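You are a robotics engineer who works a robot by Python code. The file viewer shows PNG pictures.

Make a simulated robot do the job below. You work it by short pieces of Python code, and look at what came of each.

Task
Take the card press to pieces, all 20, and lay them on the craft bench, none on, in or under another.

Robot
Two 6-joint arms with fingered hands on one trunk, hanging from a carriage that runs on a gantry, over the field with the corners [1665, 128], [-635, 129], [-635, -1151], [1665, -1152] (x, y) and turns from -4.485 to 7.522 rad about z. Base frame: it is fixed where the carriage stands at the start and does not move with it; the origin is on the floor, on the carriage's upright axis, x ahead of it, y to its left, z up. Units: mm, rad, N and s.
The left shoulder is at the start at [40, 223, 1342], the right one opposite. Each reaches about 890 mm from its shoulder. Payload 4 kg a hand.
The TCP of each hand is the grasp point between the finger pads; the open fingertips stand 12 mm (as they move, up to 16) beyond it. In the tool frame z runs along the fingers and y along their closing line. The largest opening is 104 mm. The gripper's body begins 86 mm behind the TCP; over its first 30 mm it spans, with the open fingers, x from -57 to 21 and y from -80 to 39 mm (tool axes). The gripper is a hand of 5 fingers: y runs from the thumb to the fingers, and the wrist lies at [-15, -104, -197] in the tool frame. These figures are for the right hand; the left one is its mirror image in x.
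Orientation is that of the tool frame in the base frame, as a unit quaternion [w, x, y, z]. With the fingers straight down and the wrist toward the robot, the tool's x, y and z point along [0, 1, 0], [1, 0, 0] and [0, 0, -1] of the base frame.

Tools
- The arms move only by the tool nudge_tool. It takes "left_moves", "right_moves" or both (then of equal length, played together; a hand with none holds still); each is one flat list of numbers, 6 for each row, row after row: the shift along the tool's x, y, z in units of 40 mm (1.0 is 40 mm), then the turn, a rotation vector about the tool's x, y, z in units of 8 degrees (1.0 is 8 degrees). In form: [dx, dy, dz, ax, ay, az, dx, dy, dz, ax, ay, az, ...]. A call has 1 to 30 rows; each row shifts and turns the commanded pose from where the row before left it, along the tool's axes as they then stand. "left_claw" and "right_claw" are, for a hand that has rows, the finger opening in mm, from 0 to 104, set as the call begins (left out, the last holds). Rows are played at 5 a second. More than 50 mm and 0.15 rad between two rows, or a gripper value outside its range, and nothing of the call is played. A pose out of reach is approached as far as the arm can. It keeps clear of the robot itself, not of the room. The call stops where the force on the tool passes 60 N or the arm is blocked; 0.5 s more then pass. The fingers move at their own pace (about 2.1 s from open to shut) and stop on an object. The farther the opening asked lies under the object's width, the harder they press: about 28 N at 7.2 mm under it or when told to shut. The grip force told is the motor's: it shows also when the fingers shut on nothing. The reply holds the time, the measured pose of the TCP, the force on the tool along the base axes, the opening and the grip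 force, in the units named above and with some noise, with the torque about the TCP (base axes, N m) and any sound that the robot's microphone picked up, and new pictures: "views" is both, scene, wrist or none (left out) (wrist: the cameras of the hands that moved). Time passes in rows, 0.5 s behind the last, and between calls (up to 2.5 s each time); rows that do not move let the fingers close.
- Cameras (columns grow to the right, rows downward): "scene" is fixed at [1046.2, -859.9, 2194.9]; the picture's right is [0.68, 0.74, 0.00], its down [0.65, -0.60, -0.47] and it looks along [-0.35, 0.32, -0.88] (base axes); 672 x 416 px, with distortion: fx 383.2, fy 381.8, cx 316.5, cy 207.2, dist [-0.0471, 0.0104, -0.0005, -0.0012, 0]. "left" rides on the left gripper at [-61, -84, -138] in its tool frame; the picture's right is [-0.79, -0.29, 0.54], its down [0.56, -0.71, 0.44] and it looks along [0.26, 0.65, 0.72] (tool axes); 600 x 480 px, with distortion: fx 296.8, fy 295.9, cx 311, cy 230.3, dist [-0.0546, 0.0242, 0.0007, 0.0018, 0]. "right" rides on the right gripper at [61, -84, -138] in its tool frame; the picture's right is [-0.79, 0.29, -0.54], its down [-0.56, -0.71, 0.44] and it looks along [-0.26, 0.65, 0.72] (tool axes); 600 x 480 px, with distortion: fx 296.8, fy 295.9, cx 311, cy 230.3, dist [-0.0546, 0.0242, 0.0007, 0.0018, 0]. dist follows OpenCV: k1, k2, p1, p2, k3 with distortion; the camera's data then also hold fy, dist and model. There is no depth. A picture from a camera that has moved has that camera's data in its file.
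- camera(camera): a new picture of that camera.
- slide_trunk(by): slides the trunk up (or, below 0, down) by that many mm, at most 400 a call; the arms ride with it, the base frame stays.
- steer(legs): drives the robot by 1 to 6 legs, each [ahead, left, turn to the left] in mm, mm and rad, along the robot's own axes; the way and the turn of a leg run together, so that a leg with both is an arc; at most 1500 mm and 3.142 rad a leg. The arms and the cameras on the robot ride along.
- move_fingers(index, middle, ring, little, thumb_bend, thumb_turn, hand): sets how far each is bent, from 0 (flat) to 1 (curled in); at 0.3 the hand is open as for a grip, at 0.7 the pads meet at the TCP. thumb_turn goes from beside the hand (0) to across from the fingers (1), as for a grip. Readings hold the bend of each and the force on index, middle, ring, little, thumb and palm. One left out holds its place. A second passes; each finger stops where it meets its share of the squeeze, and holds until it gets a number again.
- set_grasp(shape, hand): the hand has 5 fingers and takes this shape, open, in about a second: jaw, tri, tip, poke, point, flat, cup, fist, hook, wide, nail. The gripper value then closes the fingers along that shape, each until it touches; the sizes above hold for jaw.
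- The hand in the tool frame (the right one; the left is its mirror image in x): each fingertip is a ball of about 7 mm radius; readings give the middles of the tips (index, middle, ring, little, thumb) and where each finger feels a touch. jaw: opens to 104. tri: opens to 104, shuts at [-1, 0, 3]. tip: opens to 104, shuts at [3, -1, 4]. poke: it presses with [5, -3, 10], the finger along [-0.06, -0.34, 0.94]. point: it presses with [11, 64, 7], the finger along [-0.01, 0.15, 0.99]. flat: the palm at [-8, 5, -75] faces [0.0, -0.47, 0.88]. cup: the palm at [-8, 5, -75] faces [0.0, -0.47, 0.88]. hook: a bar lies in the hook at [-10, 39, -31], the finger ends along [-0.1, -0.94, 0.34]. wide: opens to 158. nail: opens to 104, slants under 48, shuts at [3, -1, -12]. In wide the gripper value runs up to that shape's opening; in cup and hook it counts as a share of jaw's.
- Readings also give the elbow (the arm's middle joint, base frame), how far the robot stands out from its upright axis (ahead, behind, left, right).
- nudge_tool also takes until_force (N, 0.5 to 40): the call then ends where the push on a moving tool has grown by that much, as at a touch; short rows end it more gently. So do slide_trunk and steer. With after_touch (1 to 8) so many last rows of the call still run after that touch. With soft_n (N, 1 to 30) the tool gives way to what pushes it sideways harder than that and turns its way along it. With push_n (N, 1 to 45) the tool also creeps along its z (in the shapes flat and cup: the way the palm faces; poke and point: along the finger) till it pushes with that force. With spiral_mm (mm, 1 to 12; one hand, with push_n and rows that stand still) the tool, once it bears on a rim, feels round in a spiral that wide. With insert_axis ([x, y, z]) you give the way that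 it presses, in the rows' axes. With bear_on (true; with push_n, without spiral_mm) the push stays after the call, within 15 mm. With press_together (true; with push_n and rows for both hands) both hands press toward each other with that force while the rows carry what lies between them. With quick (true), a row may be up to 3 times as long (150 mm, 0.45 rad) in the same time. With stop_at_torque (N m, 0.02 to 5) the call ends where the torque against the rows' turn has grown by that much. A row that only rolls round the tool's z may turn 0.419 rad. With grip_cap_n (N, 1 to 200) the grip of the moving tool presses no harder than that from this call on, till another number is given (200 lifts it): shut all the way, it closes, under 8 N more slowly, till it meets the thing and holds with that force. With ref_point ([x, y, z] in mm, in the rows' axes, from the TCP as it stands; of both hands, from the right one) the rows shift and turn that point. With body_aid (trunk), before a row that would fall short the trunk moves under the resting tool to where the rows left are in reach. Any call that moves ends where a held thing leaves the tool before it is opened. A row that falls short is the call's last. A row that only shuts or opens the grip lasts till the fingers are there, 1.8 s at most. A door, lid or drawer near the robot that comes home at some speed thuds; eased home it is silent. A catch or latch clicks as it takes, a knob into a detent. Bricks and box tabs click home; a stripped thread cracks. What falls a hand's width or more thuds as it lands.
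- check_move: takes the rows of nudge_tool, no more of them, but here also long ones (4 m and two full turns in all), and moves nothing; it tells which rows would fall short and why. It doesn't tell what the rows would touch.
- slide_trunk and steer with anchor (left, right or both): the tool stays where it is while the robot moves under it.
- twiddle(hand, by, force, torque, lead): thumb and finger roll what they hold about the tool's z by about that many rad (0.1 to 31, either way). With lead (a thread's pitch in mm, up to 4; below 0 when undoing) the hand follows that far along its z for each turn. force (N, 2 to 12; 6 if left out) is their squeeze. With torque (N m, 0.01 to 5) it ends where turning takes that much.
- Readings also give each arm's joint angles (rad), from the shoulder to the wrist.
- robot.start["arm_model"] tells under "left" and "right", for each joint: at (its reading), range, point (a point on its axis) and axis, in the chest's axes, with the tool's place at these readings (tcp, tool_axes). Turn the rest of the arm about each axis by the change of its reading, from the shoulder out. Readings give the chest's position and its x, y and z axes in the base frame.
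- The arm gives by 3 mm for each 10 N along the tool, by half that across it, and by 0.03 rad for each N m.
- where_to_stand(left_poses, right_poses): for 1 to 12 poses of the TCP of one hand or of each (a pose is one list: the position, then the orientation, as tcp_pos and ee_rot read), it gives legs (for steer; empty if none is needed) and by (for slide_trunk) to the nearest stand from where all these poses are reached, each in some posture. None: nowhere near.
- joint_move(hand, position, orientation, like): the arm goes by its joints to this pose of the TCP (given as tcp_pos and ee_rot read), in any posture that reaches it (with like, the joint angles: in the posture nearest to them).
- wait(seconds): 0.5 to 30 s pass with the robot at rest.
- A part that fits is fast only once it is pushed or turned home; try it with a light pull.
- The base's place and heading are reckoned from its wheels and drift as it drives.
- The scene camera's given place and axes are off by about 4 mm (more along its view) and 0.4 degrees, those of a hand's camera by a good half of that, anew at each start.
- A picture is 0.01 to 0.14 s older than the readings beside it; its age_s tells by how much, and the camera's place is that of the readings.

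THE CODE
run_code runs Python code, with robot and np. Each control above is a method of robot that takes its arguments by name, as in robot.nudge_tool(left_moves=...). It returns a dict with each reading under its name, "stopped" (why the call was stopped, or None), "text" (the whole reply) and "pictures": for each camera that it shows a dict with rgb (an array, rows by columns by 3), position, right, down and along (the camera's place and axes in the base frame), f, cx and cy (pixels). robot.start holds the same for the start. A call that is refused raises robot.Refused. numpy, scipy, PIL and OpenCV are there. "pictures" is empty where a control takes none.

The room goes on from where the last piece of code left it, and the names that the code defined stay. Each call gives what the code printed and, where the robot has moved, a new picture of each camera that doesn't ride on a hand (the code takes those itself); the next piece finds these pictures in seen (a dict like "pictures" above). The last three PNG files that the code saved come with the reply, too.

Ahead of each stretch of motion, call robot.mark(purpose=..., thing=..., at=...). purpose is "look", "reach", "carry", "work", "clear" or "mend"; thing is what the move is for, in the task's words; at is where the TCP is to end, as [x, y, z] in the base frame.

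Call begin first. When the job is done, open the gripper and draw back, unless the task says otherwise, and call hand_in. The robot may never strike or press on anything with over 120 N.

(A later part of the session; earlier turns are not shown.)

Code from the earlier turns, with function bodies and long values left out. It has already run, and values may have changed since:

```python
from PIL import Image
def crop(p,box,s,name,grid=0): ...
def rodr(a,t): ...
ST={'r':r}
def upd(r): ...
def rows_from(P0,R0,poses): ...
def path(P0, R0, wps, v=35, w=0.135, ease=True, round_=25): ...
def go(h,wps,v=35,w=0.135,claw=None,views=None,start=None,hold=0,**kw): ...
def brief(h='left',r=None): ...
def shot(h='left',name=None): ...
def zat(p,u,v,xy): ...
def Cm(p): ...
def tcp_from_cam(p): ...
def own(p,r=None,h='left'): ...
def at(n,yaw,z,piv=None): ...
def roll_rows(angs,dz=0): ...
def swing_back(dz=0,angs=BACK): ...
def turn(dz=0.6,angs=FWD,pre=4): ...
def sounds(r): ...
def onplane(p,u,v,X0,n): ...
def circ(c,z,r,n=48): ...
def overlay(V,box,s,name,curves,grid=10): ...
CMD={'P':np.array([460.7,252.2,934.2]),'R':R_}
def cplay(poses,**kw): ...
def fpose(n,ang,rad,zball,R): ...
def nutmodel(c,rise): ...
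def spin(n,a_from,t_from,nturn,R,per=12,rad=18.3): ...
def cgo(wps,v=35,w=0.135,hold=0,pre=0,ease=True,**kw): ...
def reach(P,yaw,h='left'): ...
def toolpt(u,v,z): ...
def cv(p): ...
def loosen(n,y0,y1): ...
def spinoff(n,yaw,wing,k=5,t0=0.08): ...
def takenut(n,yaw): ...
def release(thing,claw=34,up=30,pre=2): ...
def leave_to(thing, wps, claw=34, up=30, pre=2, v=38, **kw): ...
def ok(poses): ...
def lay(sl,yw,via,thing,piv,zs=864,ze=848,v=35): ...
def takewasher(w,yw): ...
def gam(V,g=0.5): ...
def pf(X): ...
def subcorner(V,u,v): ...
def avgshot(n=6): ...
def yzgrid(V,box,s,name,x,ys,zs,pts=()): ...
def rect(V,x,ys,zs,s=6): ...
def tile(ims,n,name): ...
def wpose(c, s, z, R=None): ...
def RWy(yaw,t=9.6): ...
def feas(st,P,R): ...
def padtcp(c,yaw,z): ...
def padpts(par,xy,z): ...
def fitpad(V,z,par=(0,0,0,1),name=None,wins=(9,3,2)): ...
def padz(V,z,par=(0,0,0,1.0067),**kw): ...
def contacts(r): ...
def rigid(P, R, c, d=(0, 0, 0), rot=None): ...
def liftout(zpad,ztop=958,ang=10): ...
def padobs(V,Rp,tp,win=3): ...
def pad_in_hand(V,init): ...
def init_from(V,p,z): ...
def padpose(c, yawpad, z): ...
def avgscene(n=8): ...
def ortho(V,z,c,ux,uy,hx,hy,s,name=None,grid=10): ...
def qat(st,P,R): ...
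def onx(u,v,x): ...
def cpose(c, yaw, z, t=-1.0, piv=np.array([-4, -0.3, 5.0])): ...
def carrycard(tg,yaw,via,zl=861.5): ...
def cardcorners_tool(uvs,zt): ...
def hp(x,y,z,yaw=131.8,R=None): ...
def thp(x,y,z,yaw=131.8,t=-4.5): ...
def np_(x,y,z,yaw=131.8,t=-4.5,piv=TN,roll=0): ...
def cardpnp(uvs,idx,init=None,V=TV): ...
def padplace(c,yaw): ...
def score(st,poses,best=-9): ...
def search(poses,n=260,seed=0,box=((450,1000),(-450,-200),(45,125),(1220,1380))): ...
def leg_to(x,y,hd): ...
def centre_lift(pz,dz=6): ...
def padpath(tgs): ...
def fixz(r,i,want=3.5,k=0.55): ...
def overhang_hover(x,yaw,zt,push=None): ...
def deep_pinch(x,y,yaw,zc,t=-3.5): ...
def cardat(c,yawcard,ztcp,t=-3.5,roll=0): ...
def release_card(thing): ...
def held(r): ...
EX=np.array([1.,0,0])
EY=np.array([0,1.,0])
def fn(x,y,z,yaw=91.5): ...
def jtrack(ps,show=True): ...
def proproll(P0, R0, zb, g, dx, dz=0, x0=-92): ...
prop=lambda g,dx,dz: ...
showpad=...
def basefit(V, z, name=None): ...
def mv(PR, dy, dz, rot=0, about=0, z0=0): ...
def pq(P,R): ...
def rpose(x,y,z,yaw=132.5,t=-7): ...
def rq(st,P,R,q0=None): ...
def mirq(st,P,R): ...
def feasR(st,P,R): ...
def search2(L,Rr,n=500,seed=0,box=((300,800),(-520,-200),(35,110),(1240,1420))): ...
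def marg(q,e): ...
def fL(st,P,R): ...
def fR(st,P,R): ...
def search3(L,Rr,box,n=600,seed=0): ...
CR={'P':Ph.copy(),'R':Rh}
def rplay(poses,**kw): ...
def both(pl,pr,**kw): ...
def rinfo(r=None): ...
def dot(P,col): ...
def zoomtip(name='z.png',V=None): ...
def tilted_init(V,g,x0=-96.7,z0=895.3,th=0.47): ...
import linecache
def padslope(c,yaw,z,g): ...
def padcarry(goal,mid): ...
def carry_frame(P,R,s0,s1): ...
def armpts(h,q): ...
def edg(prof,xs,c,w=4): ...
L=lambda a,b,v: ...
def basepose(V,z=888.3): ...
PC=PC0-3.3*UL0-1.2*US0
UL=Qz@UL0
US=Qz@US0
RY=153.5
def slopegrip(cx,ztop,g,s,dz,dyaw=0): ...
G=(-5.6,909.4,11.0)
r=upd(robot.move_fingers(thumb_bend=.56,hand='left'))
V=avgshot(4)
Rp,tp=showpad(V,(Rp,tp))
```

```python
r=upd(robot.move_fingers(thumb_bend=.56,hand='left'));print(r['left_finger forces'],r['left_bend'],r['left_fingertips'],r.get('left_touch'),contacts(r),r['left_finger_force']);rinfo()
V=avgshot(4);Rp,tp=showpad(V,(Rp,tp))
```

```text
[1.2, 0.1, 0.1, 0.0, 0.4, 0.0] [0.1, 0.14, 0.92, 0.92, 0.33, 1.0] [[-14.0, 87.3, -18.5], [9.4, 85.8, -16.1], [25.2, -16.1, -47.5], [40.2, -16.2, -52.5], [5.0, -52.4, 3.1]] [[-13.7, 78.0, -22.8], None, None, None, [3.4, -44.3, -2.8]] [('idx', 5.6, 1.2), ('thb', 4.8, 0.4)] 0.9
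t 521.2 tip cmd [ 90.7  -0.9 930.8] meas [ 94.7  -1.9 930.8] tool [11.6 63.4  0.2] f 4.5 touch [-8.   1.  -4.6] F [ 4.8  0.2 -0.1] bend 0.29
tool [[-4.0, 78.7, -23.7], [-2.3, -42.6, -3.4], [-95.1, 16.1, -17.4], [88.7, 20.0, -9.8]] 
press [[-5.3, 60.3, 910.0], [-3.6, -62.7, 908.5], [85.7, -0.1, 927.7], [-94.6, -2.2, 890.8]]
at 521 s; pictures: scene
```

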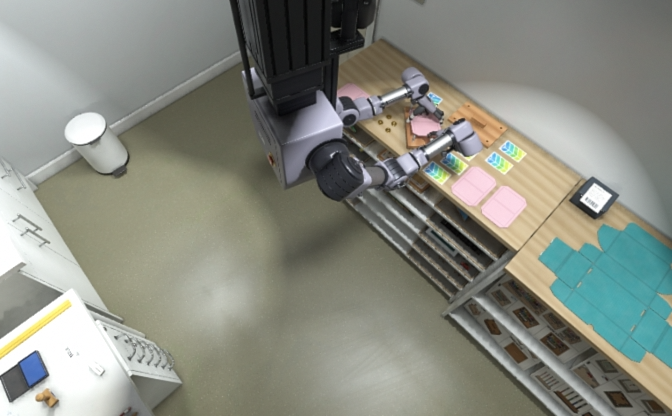

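```python
r=upd(robot.wait(seconds=0.5));print(r['time_s'],r['left_finger forces'],r['left_bend'],r['left_fingertips'][4],r.get('left_touch'),r['left_finger_force']);rinfo()
V=avgshot(4);Image.fromarray(V['rgb']).resize((1200,960),Image.BICUBIC).save('l.png');W=shot('right');crop(W,(230,60,430,230),5,'r.png',10)
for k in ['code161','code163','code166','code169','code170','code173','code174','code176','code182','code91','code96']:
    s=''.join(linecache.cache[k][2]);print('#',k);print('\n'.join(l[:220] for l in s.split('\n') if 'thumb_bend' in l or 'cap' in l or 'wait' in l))
```

```text
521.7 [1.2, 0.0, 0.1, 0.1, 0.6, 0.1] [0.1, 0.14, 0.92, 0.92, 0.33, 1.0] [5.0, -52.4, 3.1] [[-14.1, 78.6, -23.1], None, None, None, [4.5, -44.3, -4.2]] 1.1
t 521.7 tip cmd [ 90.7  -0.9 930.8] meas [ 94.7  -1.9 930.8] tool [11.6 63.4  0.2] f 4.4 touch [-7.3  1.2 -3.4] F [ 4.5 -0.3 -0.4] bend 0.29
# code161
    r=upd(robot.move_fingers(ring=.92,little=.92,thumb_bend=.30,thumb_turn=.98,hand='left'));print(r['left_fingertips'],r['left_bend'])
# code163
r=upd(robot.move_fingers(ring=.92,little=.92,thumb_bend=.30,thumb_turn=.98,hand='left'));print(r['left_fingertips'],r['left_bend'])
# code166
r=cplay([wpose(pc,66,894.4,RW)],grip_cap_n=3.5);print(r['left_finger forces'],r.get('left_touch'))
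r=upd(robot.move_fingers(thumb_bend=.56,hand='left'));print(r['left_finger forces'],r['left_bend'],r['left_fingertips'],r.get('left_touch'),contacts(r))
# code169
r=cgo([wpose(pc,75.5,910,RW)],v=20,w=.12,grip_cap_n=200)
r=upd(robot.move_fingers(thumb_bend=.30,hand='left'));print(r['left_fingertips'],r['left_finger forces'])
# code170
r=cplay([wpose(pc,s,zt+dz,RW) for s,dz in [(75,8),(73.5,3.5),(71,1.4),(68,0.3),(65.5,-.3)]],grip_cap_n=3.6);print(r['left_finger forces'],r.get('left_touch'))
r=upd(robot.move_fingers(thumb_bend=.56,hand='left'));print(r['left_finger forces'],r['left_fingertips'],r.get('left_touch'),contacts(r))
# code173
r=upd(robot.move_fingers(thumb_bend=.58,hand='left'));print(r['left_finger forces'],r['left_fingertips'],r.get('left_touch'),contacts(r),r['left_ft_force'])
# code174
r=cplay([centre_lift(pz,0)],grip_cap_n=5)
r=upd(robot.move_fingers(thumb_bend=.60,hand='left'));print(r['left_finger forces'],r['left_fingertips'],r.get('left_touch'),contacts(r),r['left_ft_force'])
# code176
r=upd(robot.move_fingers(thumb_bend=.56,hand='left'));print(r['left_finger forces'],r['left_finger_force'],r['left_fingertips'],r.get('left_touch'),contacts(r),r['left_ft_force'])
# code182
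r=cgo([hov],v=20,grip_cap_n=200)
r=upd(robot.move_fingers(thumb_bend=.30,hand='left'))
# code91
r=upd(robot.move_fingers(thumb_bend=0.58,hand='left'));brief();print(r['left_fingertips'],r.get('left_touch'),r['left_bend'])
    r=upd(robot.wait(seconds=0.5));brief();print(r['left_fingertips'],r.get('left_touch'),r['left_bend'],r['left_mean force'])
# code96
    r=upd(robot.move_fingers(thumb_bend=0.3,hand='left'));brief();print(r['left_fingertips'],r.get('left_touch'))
at 522 s; pictures: scene, l.png, r.png
```

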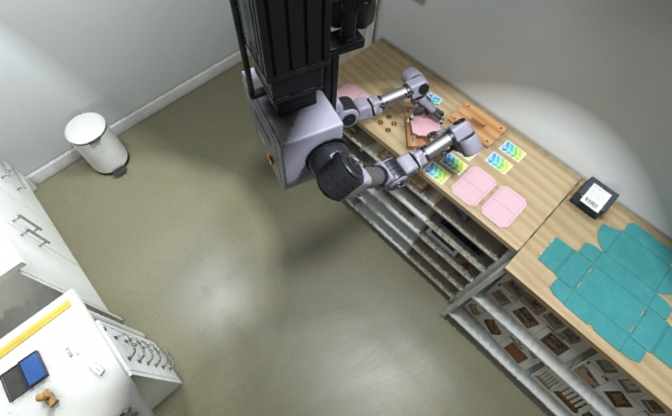

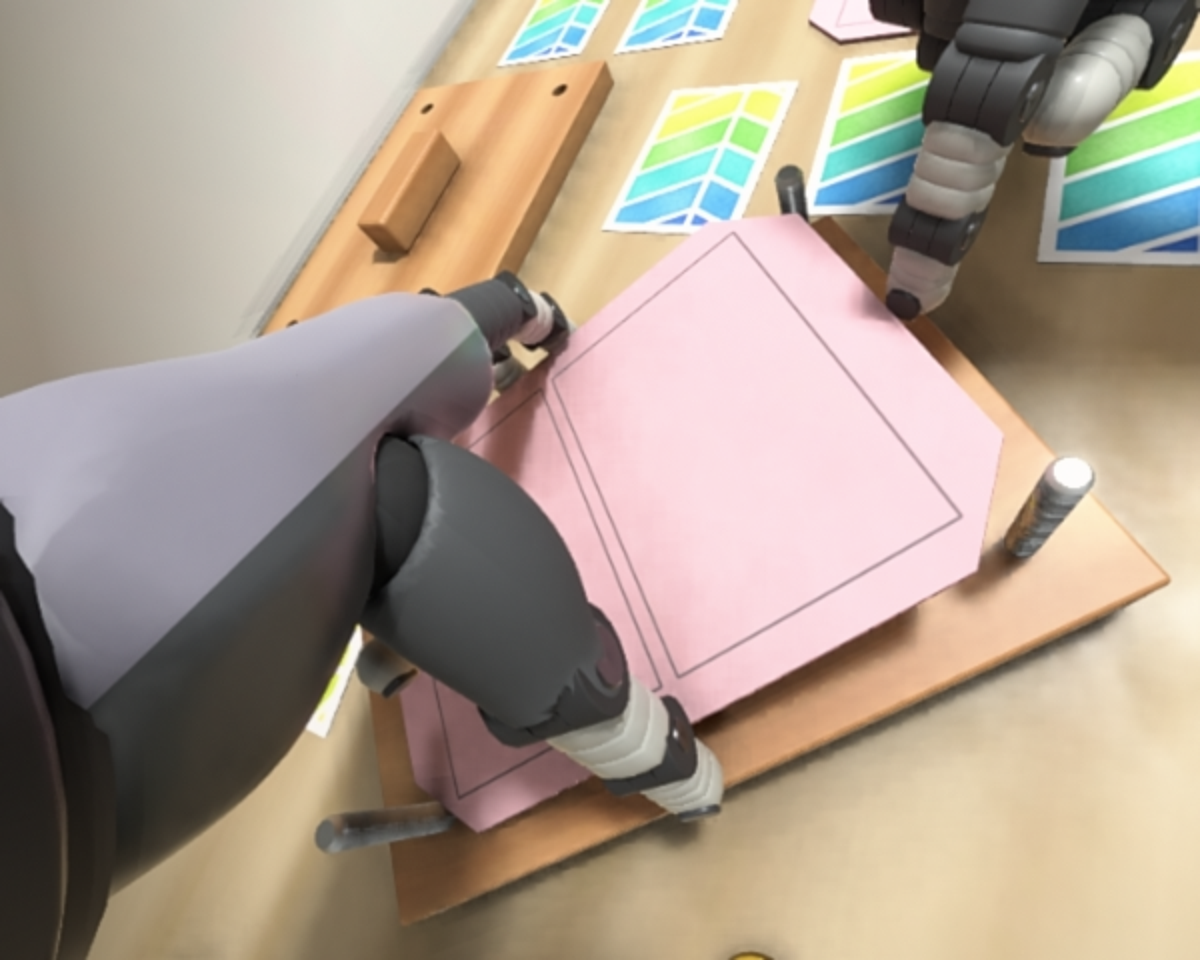

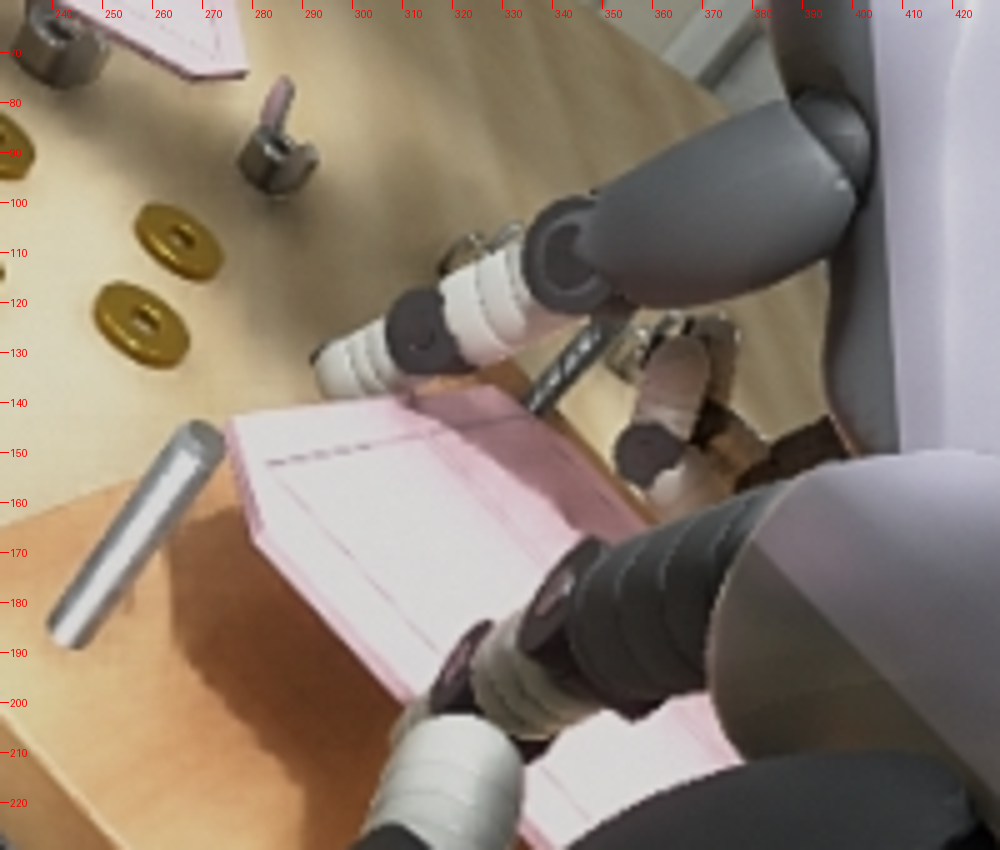

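```python
r=cplay([slopegrip(*G,65.7,-7.8,1.8)],grip_cap_n=6.5);print(r['left_finger forces'],contacts(r))
r=upd(robot.move_fingers(thumb_bend=.56,thumb_turn=.98,hand='left'));print(r['left_finger forces'],r['left_bend'],r['left_fingertips'],r.get('left_touch'),contacts(r),r['left_finger_force']);rinfo()
V=avgshot(4);Rp,tp=showpad(V,(Rp,tp))
```

```text
STOPPED: stopped in row 1 (left hand): the held thing left the tool; the commanded pose is now the measured one
[1.8, 0.1, 0.1, 0.0, 0.0, 0.1] [('idx', 4.8, 1.8)]
[3.0, 0.9, 0.1, 0.0, 6.3, 0.0] [0.09, 0.13, 0.92, 0.92, 0.35, 0.99] [[-14.0, 87.5, -18.5], [10.8, 86.5, -15.8], [25.2, -16.1, -47.5], [40.2, -16.2, -52.5], [1.5, -47.9, 3.7]] [[-13.5, 80.3, -22.9], [10.5, 81.1, -19.6], None, None, [-0.7, -42.6, -3.9]] [('idx', 5.3, 3.0), ('mid', 4.6, 0.9), ('thb', 7.0, 6.3)] 5.3
t 524.0 tip cmd [ 91.1  -0.3 931.1] meas [ 94.9  -1.4 931.2] tool [11.2 62.9 -0.2] f 2.4 touch [-7.5  1.1 -4.5] F [ 2.8 -0.   0. ] bend 0.29
tool [[-4.5, 80.5, -24.2], [-2.5, -40.7, -3.4], [-95.4, 17.8, -17.4], [88.4, 22.0, -10.3]] 
press [[-3.5, 62.7, 911.0], [-2.4, -60.3, 908.8], [87.1, 1.7, 928.6], [-93.0, 0.7, 891.2]]
at 524 s; pictures: scene
```

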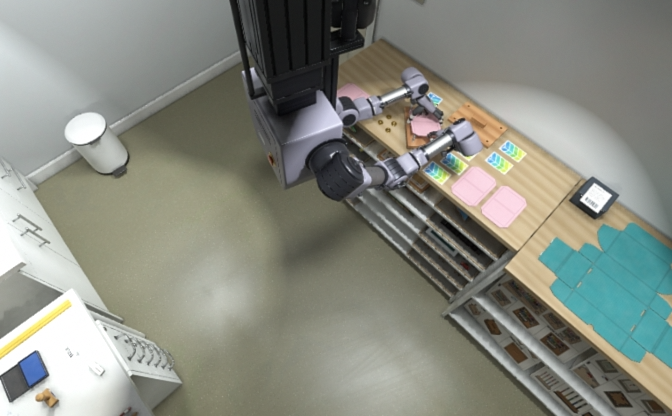

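```python
CMD['P']=CMD['P']-(1.5*UL+1.2*US+[0,0,.5])
robot.mark(purpose='carry',thing='fourth pad',at=[222.,283.,864.])
P0,R0=CMD['P'].copy(),CMD['R']
pl=[(P0-1.0*US,R0),(P0-1.6*US+1*UL+[0,0,.5],R0),(P0-1.8*US+2.6*UL+[0,0,2],R0),(P0-1.8*US+4*UL+[0,0,5],R0)]
pr=[rpose(91.5,0,931,RY,-7),rpose(98,0,931,RY,-7),rpose(110,2,937,RY,-7),rpose(126,5,955,RY,-7),rpose(140,8,982,RY,-7),rpose(148,10,1005,RY,-7)]
r=both(pl,pr);print(r['left_finger forces'],r['left_bend'],r.get('left_touch'),contacts(r))
V=avgshot(4);Image.fromarray(V['rgb']).resize((1200,960),Image.BICUBIC).save('l.png')
Rp,tp=showpad(V,(Rp,tp));print(basefit(V,888.3));ortho(V,888.3,PC,UL,US,125,95,4,'o.png');
```

```text
[3.6, 1.5, 0.0, 0.1, 5.1, 0.0] [0.09, 0.13, 0.92, 0.92, 0.35, 1.0] [[-14.5, 79.6, -24.1], [9.7, 82.7, -19.2], None, None, [1.0, -41.0, -2.6]] [('idx', 6.7, 3.6), ('mid', 4.1, 1.5), ('thb', 5.2, 5.1)]
tool [[-4.4, 81.0, -24.4], [-1.1, -40.0, -2.6], [-94.6, 17.4, -17.1], [89.1, 23.7, -9.9]] 
press [[-1.1, 60.2, 915.6], [-1.1, -62.7, 912.2], [88.9, -1.8, 932.7], [-91.2, -0.7, 895.0]]
{'right': 108.05636790349527, 'top': 79.71170167668207, 'bot': -76.31240584687018}
at 526 s; pictures: scene, l.png, o.png
```

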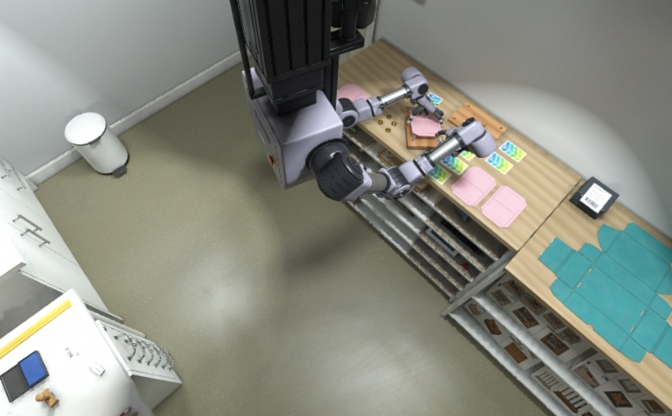

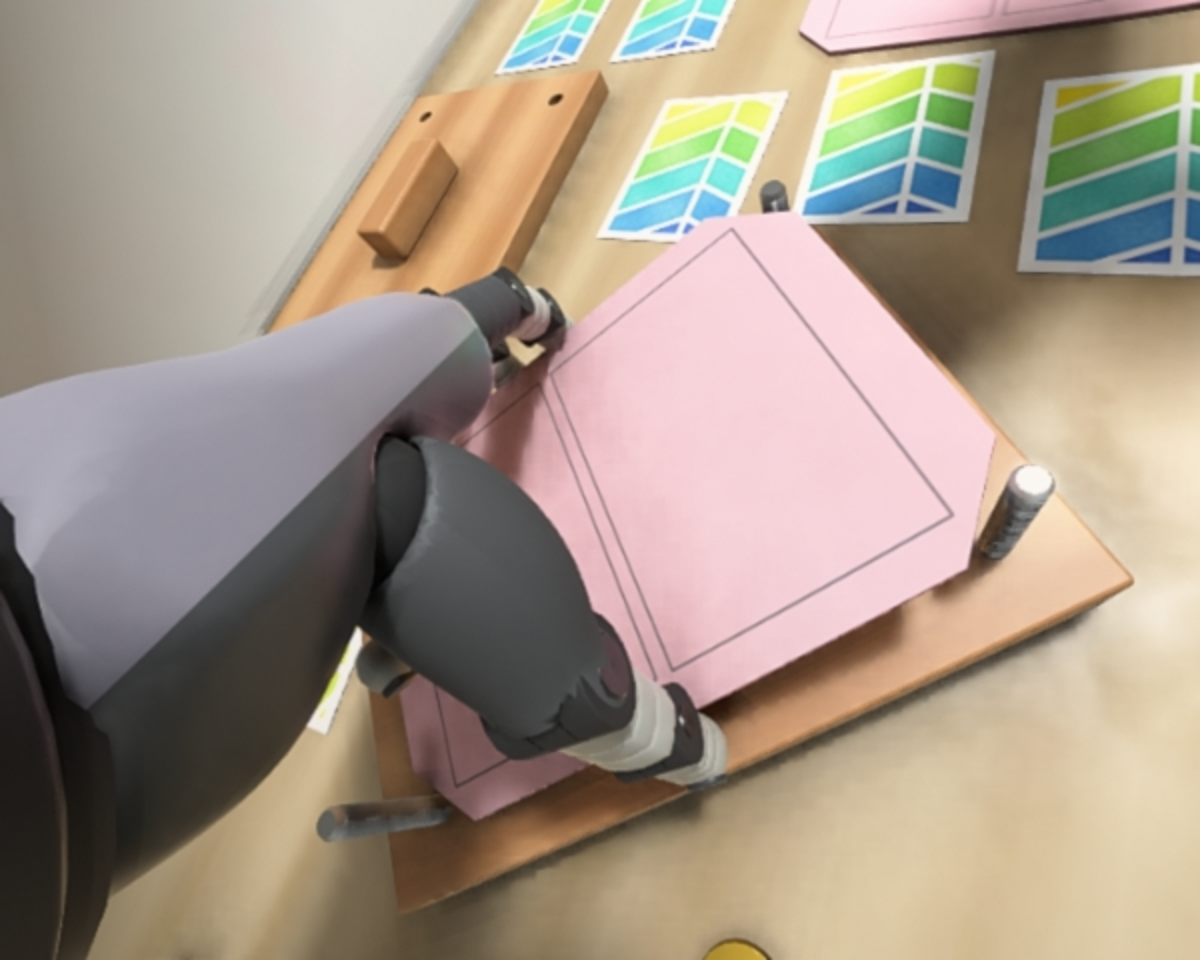

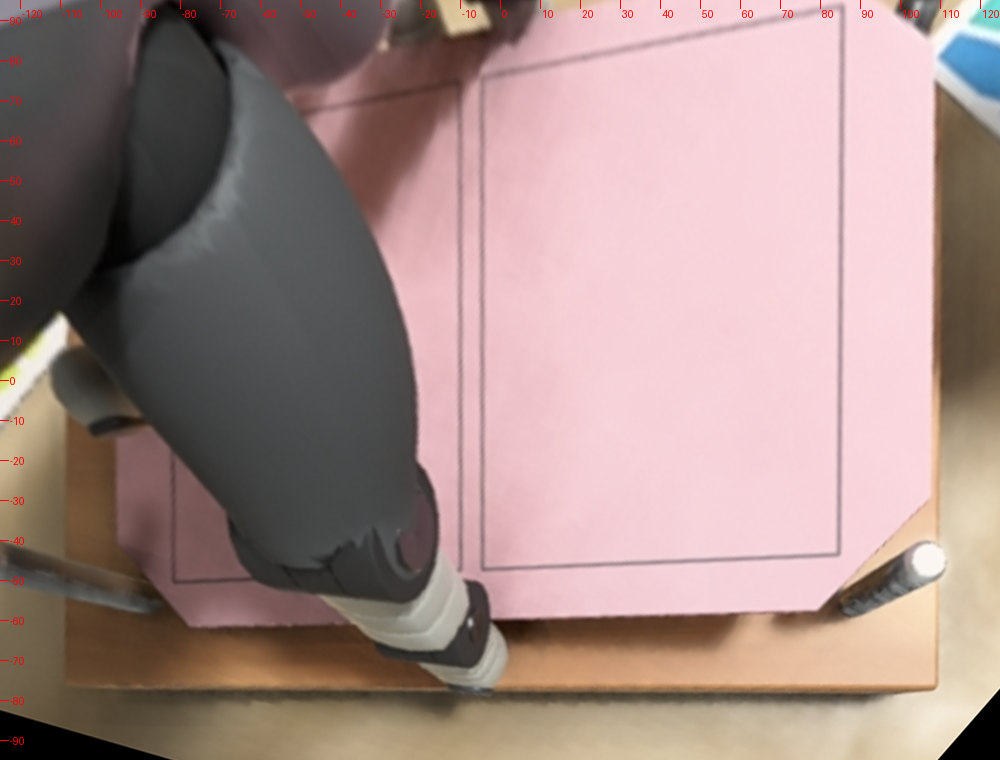

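```python
def padcarry2(goal,mid,zf,gf):
    P0,R0=CMD['P'].copy(),CMD['R']
    a=[(P0+dx*UL+[0,0,dz],R0) for dx,dz in ((.3,4),(1.2,10),(4,18),(7,28))]
    c0=(PC+6*UL-1*US)[:2]
    a+=[padslope(c0,44.5,955,10),padslope(c0+[-3,1],47,964,8.5)]
    g=np.array(goal,float)
    b=path(*a[-1],[padslope(mid,70,963,7.5),padslope(g+[22,-2],88,925,7.5),padslope(g+[3,0],90,896,gf)],34,.1,ease=False)
    return a+b+[padslope(g,90,884,gf),padslope(g,90,879.3,gf),padslope(g,90,zf,gf)]
ps=padcarry2((221,296),(400,258),877.8,8.2);print(len(ps))
for P,R in ps:
    cen=P+R@tp;cs=[cen+R@Rp@np.array([sx*92,sy*61.5,-3.1]) for sx in(-1,1) for sy in (-1,1)]
    print(cen.round(),'low corner z %.1f'%min(c_[2] for c_ in cs),'tips z',[(P+R@np.array(ST['r']['left_fingertips'][i]))[2].round(1) for i in (0,1,4)])
Q=jtrack(ps,False);print(Q.min(0).round(2),Q.max(0).round(2));ok(ps)
```

```text
20
[555. 222. 918.] low corner z 894.3 tips z [np.float64(914.4), np.float64(907.9), np.float64(910.8)]
[556. 221. 924.] low corner z 900.3 tips z [np.float64(920.4), np.float64(913.9), np.float64(916.8)]
[557. 219. 932.] low corner z 908.3 tips z [np.float64(928.4), np.float64(921.9), np.float64(924.8)]
[560. 217. 942.] low corner z 918.3 tips z [np.float64(938.4), np.float64(931.9), np.float64(934.8)]
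[560. 217. 955.] low corner z 936.0 tips z [np.float64(949.3), np.float64(943.7), np.float64(950.0)]
[557. 218. 964.] low corner z 947.3 tips z [np.float64(958.1), np.float64(953.0), np.float64(959.0)]
[525. 226. 964.] low corner z 947.4 tips z [np.float64(957.8), np.float64(952.8), np.float64(958.8)]
[493. 235. 964.] low corner z 947.5 tips z [np.float64(957.5), np.float64(952.7), np.float64(958.7)]
[461. 243. 963.] low corner z 947.6 tips z [np.float64(957.3), np.float64(952.5), np.float64(958.5)]
[428. 251. 963.] low corner z 947.8 tips z [np.float64(957.1), np.float64(952.4), np.float64(958.2)]
[396. 259. 962.] low corner z 947.0 tips z [np.float64(956.0), np.float64(951.4), np.float64(957.1)]
[365. 266. 955.] low corner z 939.4 tips z [np.float64(948.4), np.float64(943.8), np.float64(949.6)]
[334. 273. 947.] low corner z 931.9 tips z [np.float64(940.9), np.float64(936.3), np.float64(942.0)]
[303. 281. 939.] low corner z 924.4 tips z [np.float64(933.3), np.float64(928.7), np.float64(934.5)]
[271. 288. 932.] low corner z 916.8 tips z [np.float64(925.8), np.float64(921.2), np.float64(926.9)]
[241. 294. 923.] low corner z 907.5 tips z [np.float64(916.6), np.float64(911.9), np.float64(917.7)]
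[224. 296. 896.] low corner z 879.8 tips z [np.float64(890.0), np.float64(885.1), np.float64(891.0)]
[221. 296. 884.] low corner z 867.8 tips z [np.float64(878.0), np.float64(873.1), np.float64(879.0)]
[221. 296. 879.] low corner z 863.1 tips z [np.float64(873.3), np.float64(868.4), np.float64(874.3)]
[221. 296. 878.] low corner z 861.6 tips z [np.float64(871.8), np.float64(866.9), np.float64(872.8)]
[ 0.5  -0.23  0.    1.16  0.05 -1.55 -0.35] [ 0.67  0.36  0.    1.44  0.31 -1.21  0.23]
every row is in reach
at 526 s; pictures: scene
```

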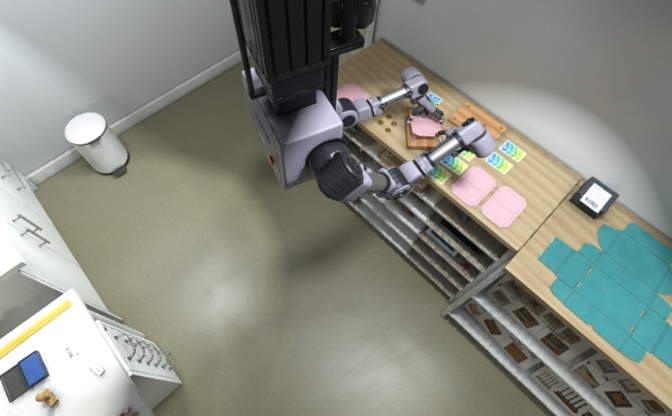

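```python
ps=padcarry2((221,296),(400,258),879.0,9.0);ps[-2]=padslope((221,296),90,880.5,9.0)
r=cplay(ps);print(r['left_finger forces'],contacts(r),r['left_ft_force'],r['left_tcp_pos'],CMD['P'])
V=avgshot(4);Image.fromarray(V['rgb']).resize((1200,960),Image.BICUBIC).save('l.png')
Rp,tp=showpad(V,(Rp,tp))
cen=CMD['P']+CMD['R']@tp;print(cen,[(cen+CMD['R']@Rp@np.array([sx*92,sy*61.5,-3.1])).round(1) for sx in(-1,1) for sy in (-1,1)])
```

```text
[3.5, 1.4, 0.0, 0.0, 4.8, 0.0] [('idx', 6.0, 3.5), ('mid', 4.7, 1.4), ('thb', 5.6, 4.8)] [0.2, -0.2, -0.1] [220.7, 271.6, 869.2] [219.95 273.33 869.19]
tool [[-4.4, 81.1, -24.3], [-1.1, -39.8, -2.2], [-94.7, 17.6, -16.2], [89.1, 23.7, -10.3]] 
press [[-331.7, -144.4, 878.9], [-243.9, -230.5, 878.6], [-224.1, -122.5, 892.5], [-351.5, -252.3, 865.0]]
[221.02 296.07 878.76] [array([130.5, 234.6, 861.8]), array([130.5, 357.6, 862.1]), array([312.4, 234.5, 889.3]), array([312.5, 357.5, 889.6])]
at 531 s; pictures: scene, l.png
```

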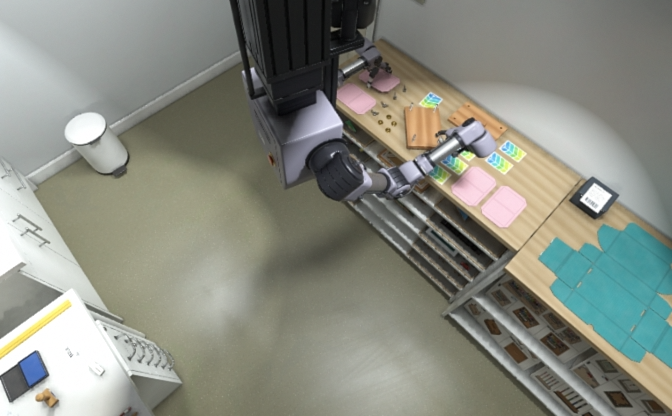

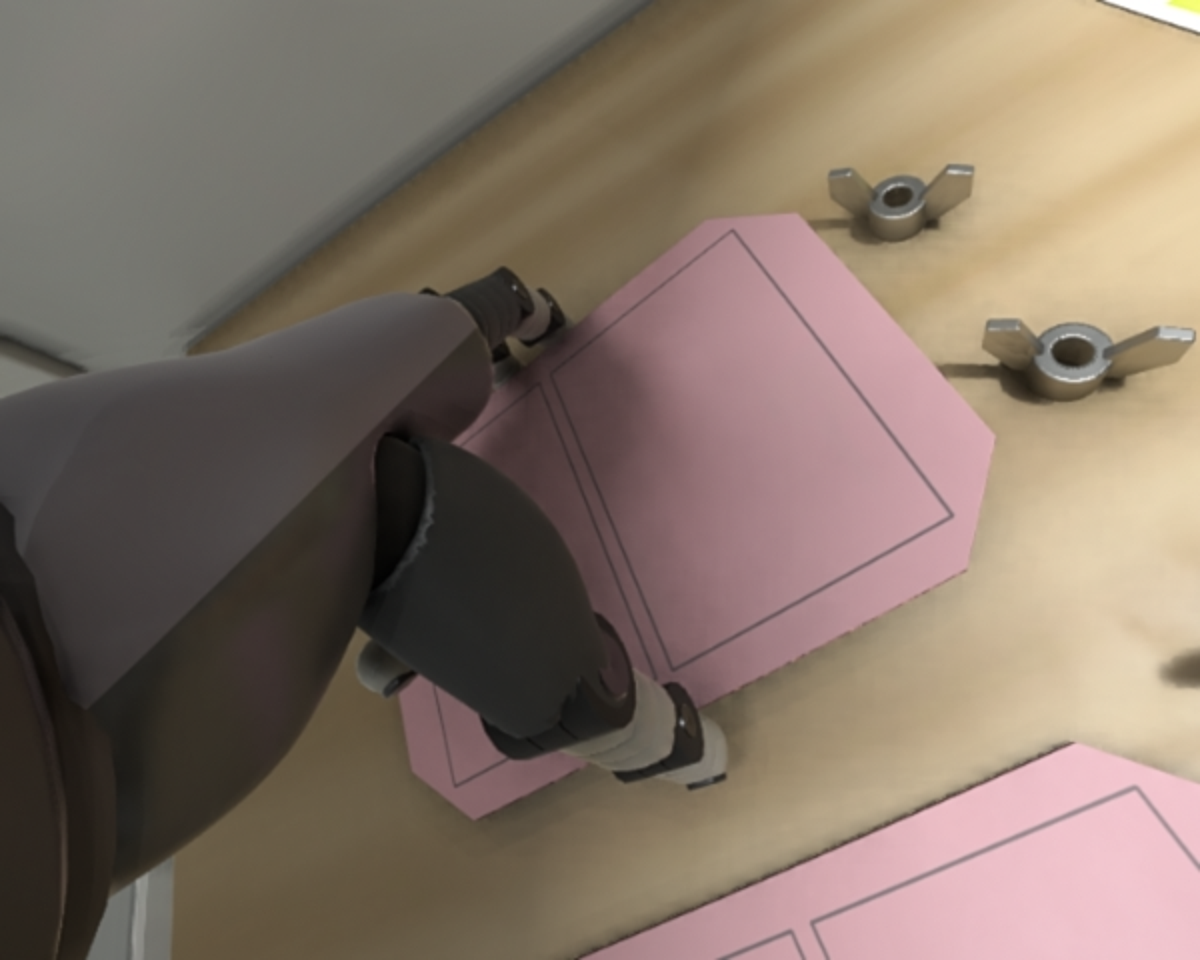

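```python
robot.mark(purpose='clear',thing='fourth pad',at=[float(CMD['P'][0]),float(CMD['P'][1]),float(CMD['P'][2]+60)])
r=upd(robot.move_fingers(thumb_bend=.25,hand='left'));print(r['left_finger forces'],contacts(r),[l for l in r['text'].split('\n') if 'sound' in l or 'hear' in l])
V=avgshot(3);Image.fromarray(V['rgb']).resize((1200,960),Image.BICUBIC).save('l.png')
ortho(V,863,(260,280),EX,EY,180,180,2.5,'o.png',20)
W=shot('right','r.png')
```

```text
[0.0, 0.0, 0.0, 0.0, 0.0, 0.0] [] []
at 532 s; pictures: scene, l.png, o.png, r.png
```

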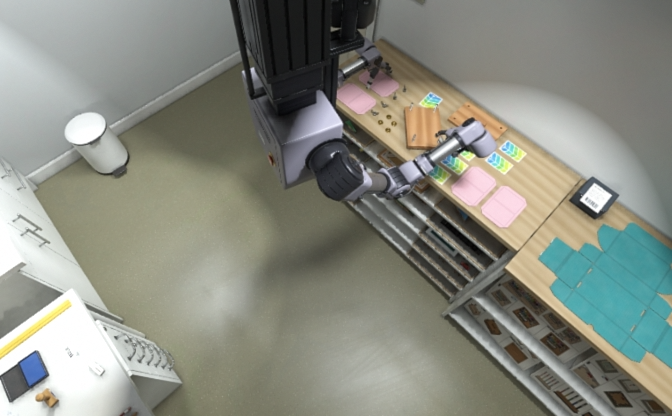

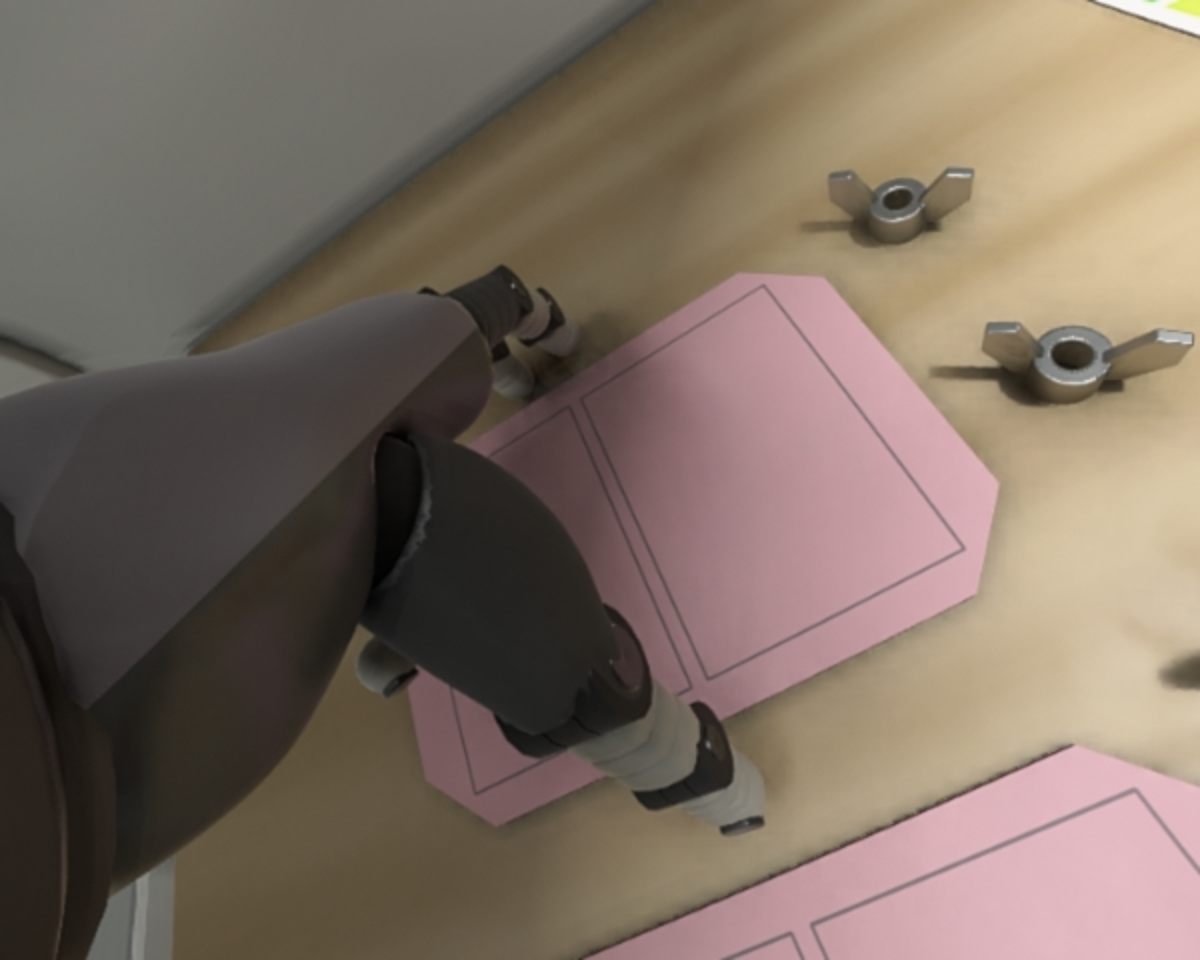

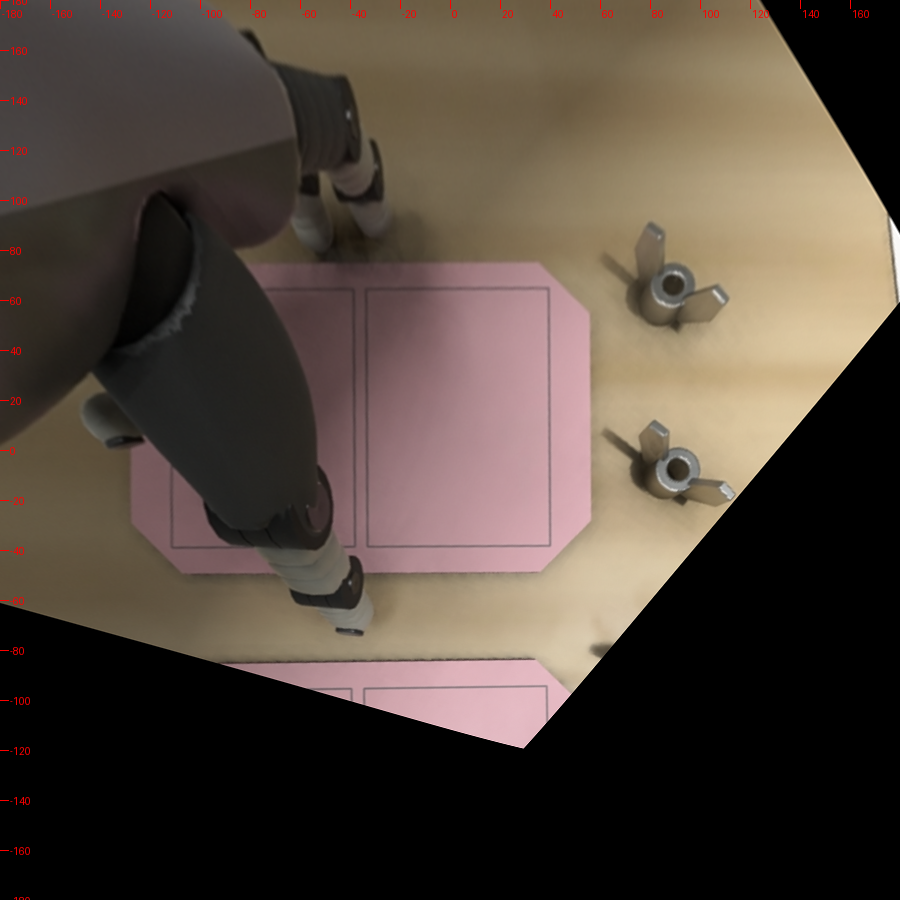

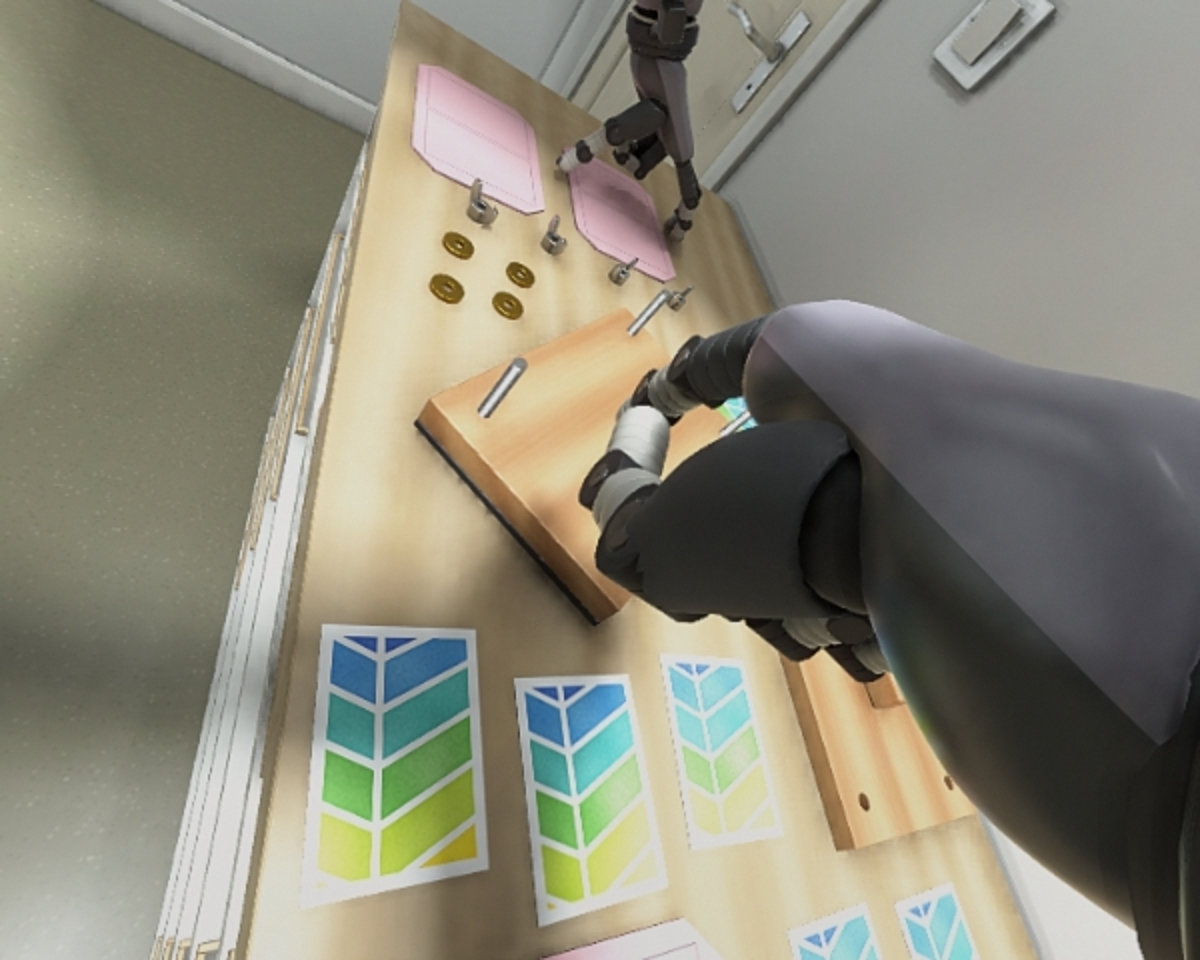

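```python
P0,R0=CMD['P'].copy(),CMD['R']
endL=(np.array([300.,150.,1020.]),RWy(66,4))
pl=path(P0,R0,[(P0+[0,1,25],R0),(np.array([245.,235.,965.]),RWy(82,6)@rodr([0,1,0],np.radians(4))),endL],34,.12)
endR=(np.array([800.,10.,1030.]),RWy(140,-3))
pr=path(CR['P'],CR['R'],[endR],18,.1)
n=max(len(pl),len(pr));print(len(pl),len(pr))
t=robot.check_move(left_moves=rows_from(CMD['P'],CMD['R'],pl+[pl[-1]]*(n-len(pl))),right_moves=rows_from(CR['P'],CR['R'],pr+[pr[-1]]*(n-len(pr))))['text'].split('\n')[0];print(t)
if t.startswith('every row'):
    robot.mark(purpose='clear',thing='fourth pad',at=[float(v) for v in endL[0]])
    r=both(pl,pr,grip_cap_n=200);brief();brief('right')
    r=upd(robot.set_grasp(shape='jaw',hand='right'));print(r['right_width'],r['left_width'])
    V=avgshot(6);Image.fromarray(V['rgb']).resize((1200,960),Image.BICUBIC).save('l.png')
    W=shot('right','r.png')
    S=avgscene(8);ortho(S,861,(590,280),EX,EY,600,280,1.3,'s.png',50)
```

```text
8 8
every row is in reach
t 534.0 P [ 301.7  148.2 1021. ] yaw 66.2 z [-0.03 -0.06 -1.  ] w 138.0 grip 0.1 F [0.1, 0.6, -0.1] T [0.04, 0.02, 0.01] ff [0.0, 0.0, 0.0, 0.1, 0.0, 0.1]
t 534.0 P [ 801.8    8.3 1031.1] yaw 140.6 z [-0.03  0.03 -1.  ] w 96.1 grip 0.0 F [0.2, 0.1, -0.5] T [-0.02, 0.02, 0.02] ff [0.1, 0.0, 0.0, 0.1, 0.1, 0.0]
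90.7 138.0
at 535 s; pictures: scene, l.png, r.png, s.png
```

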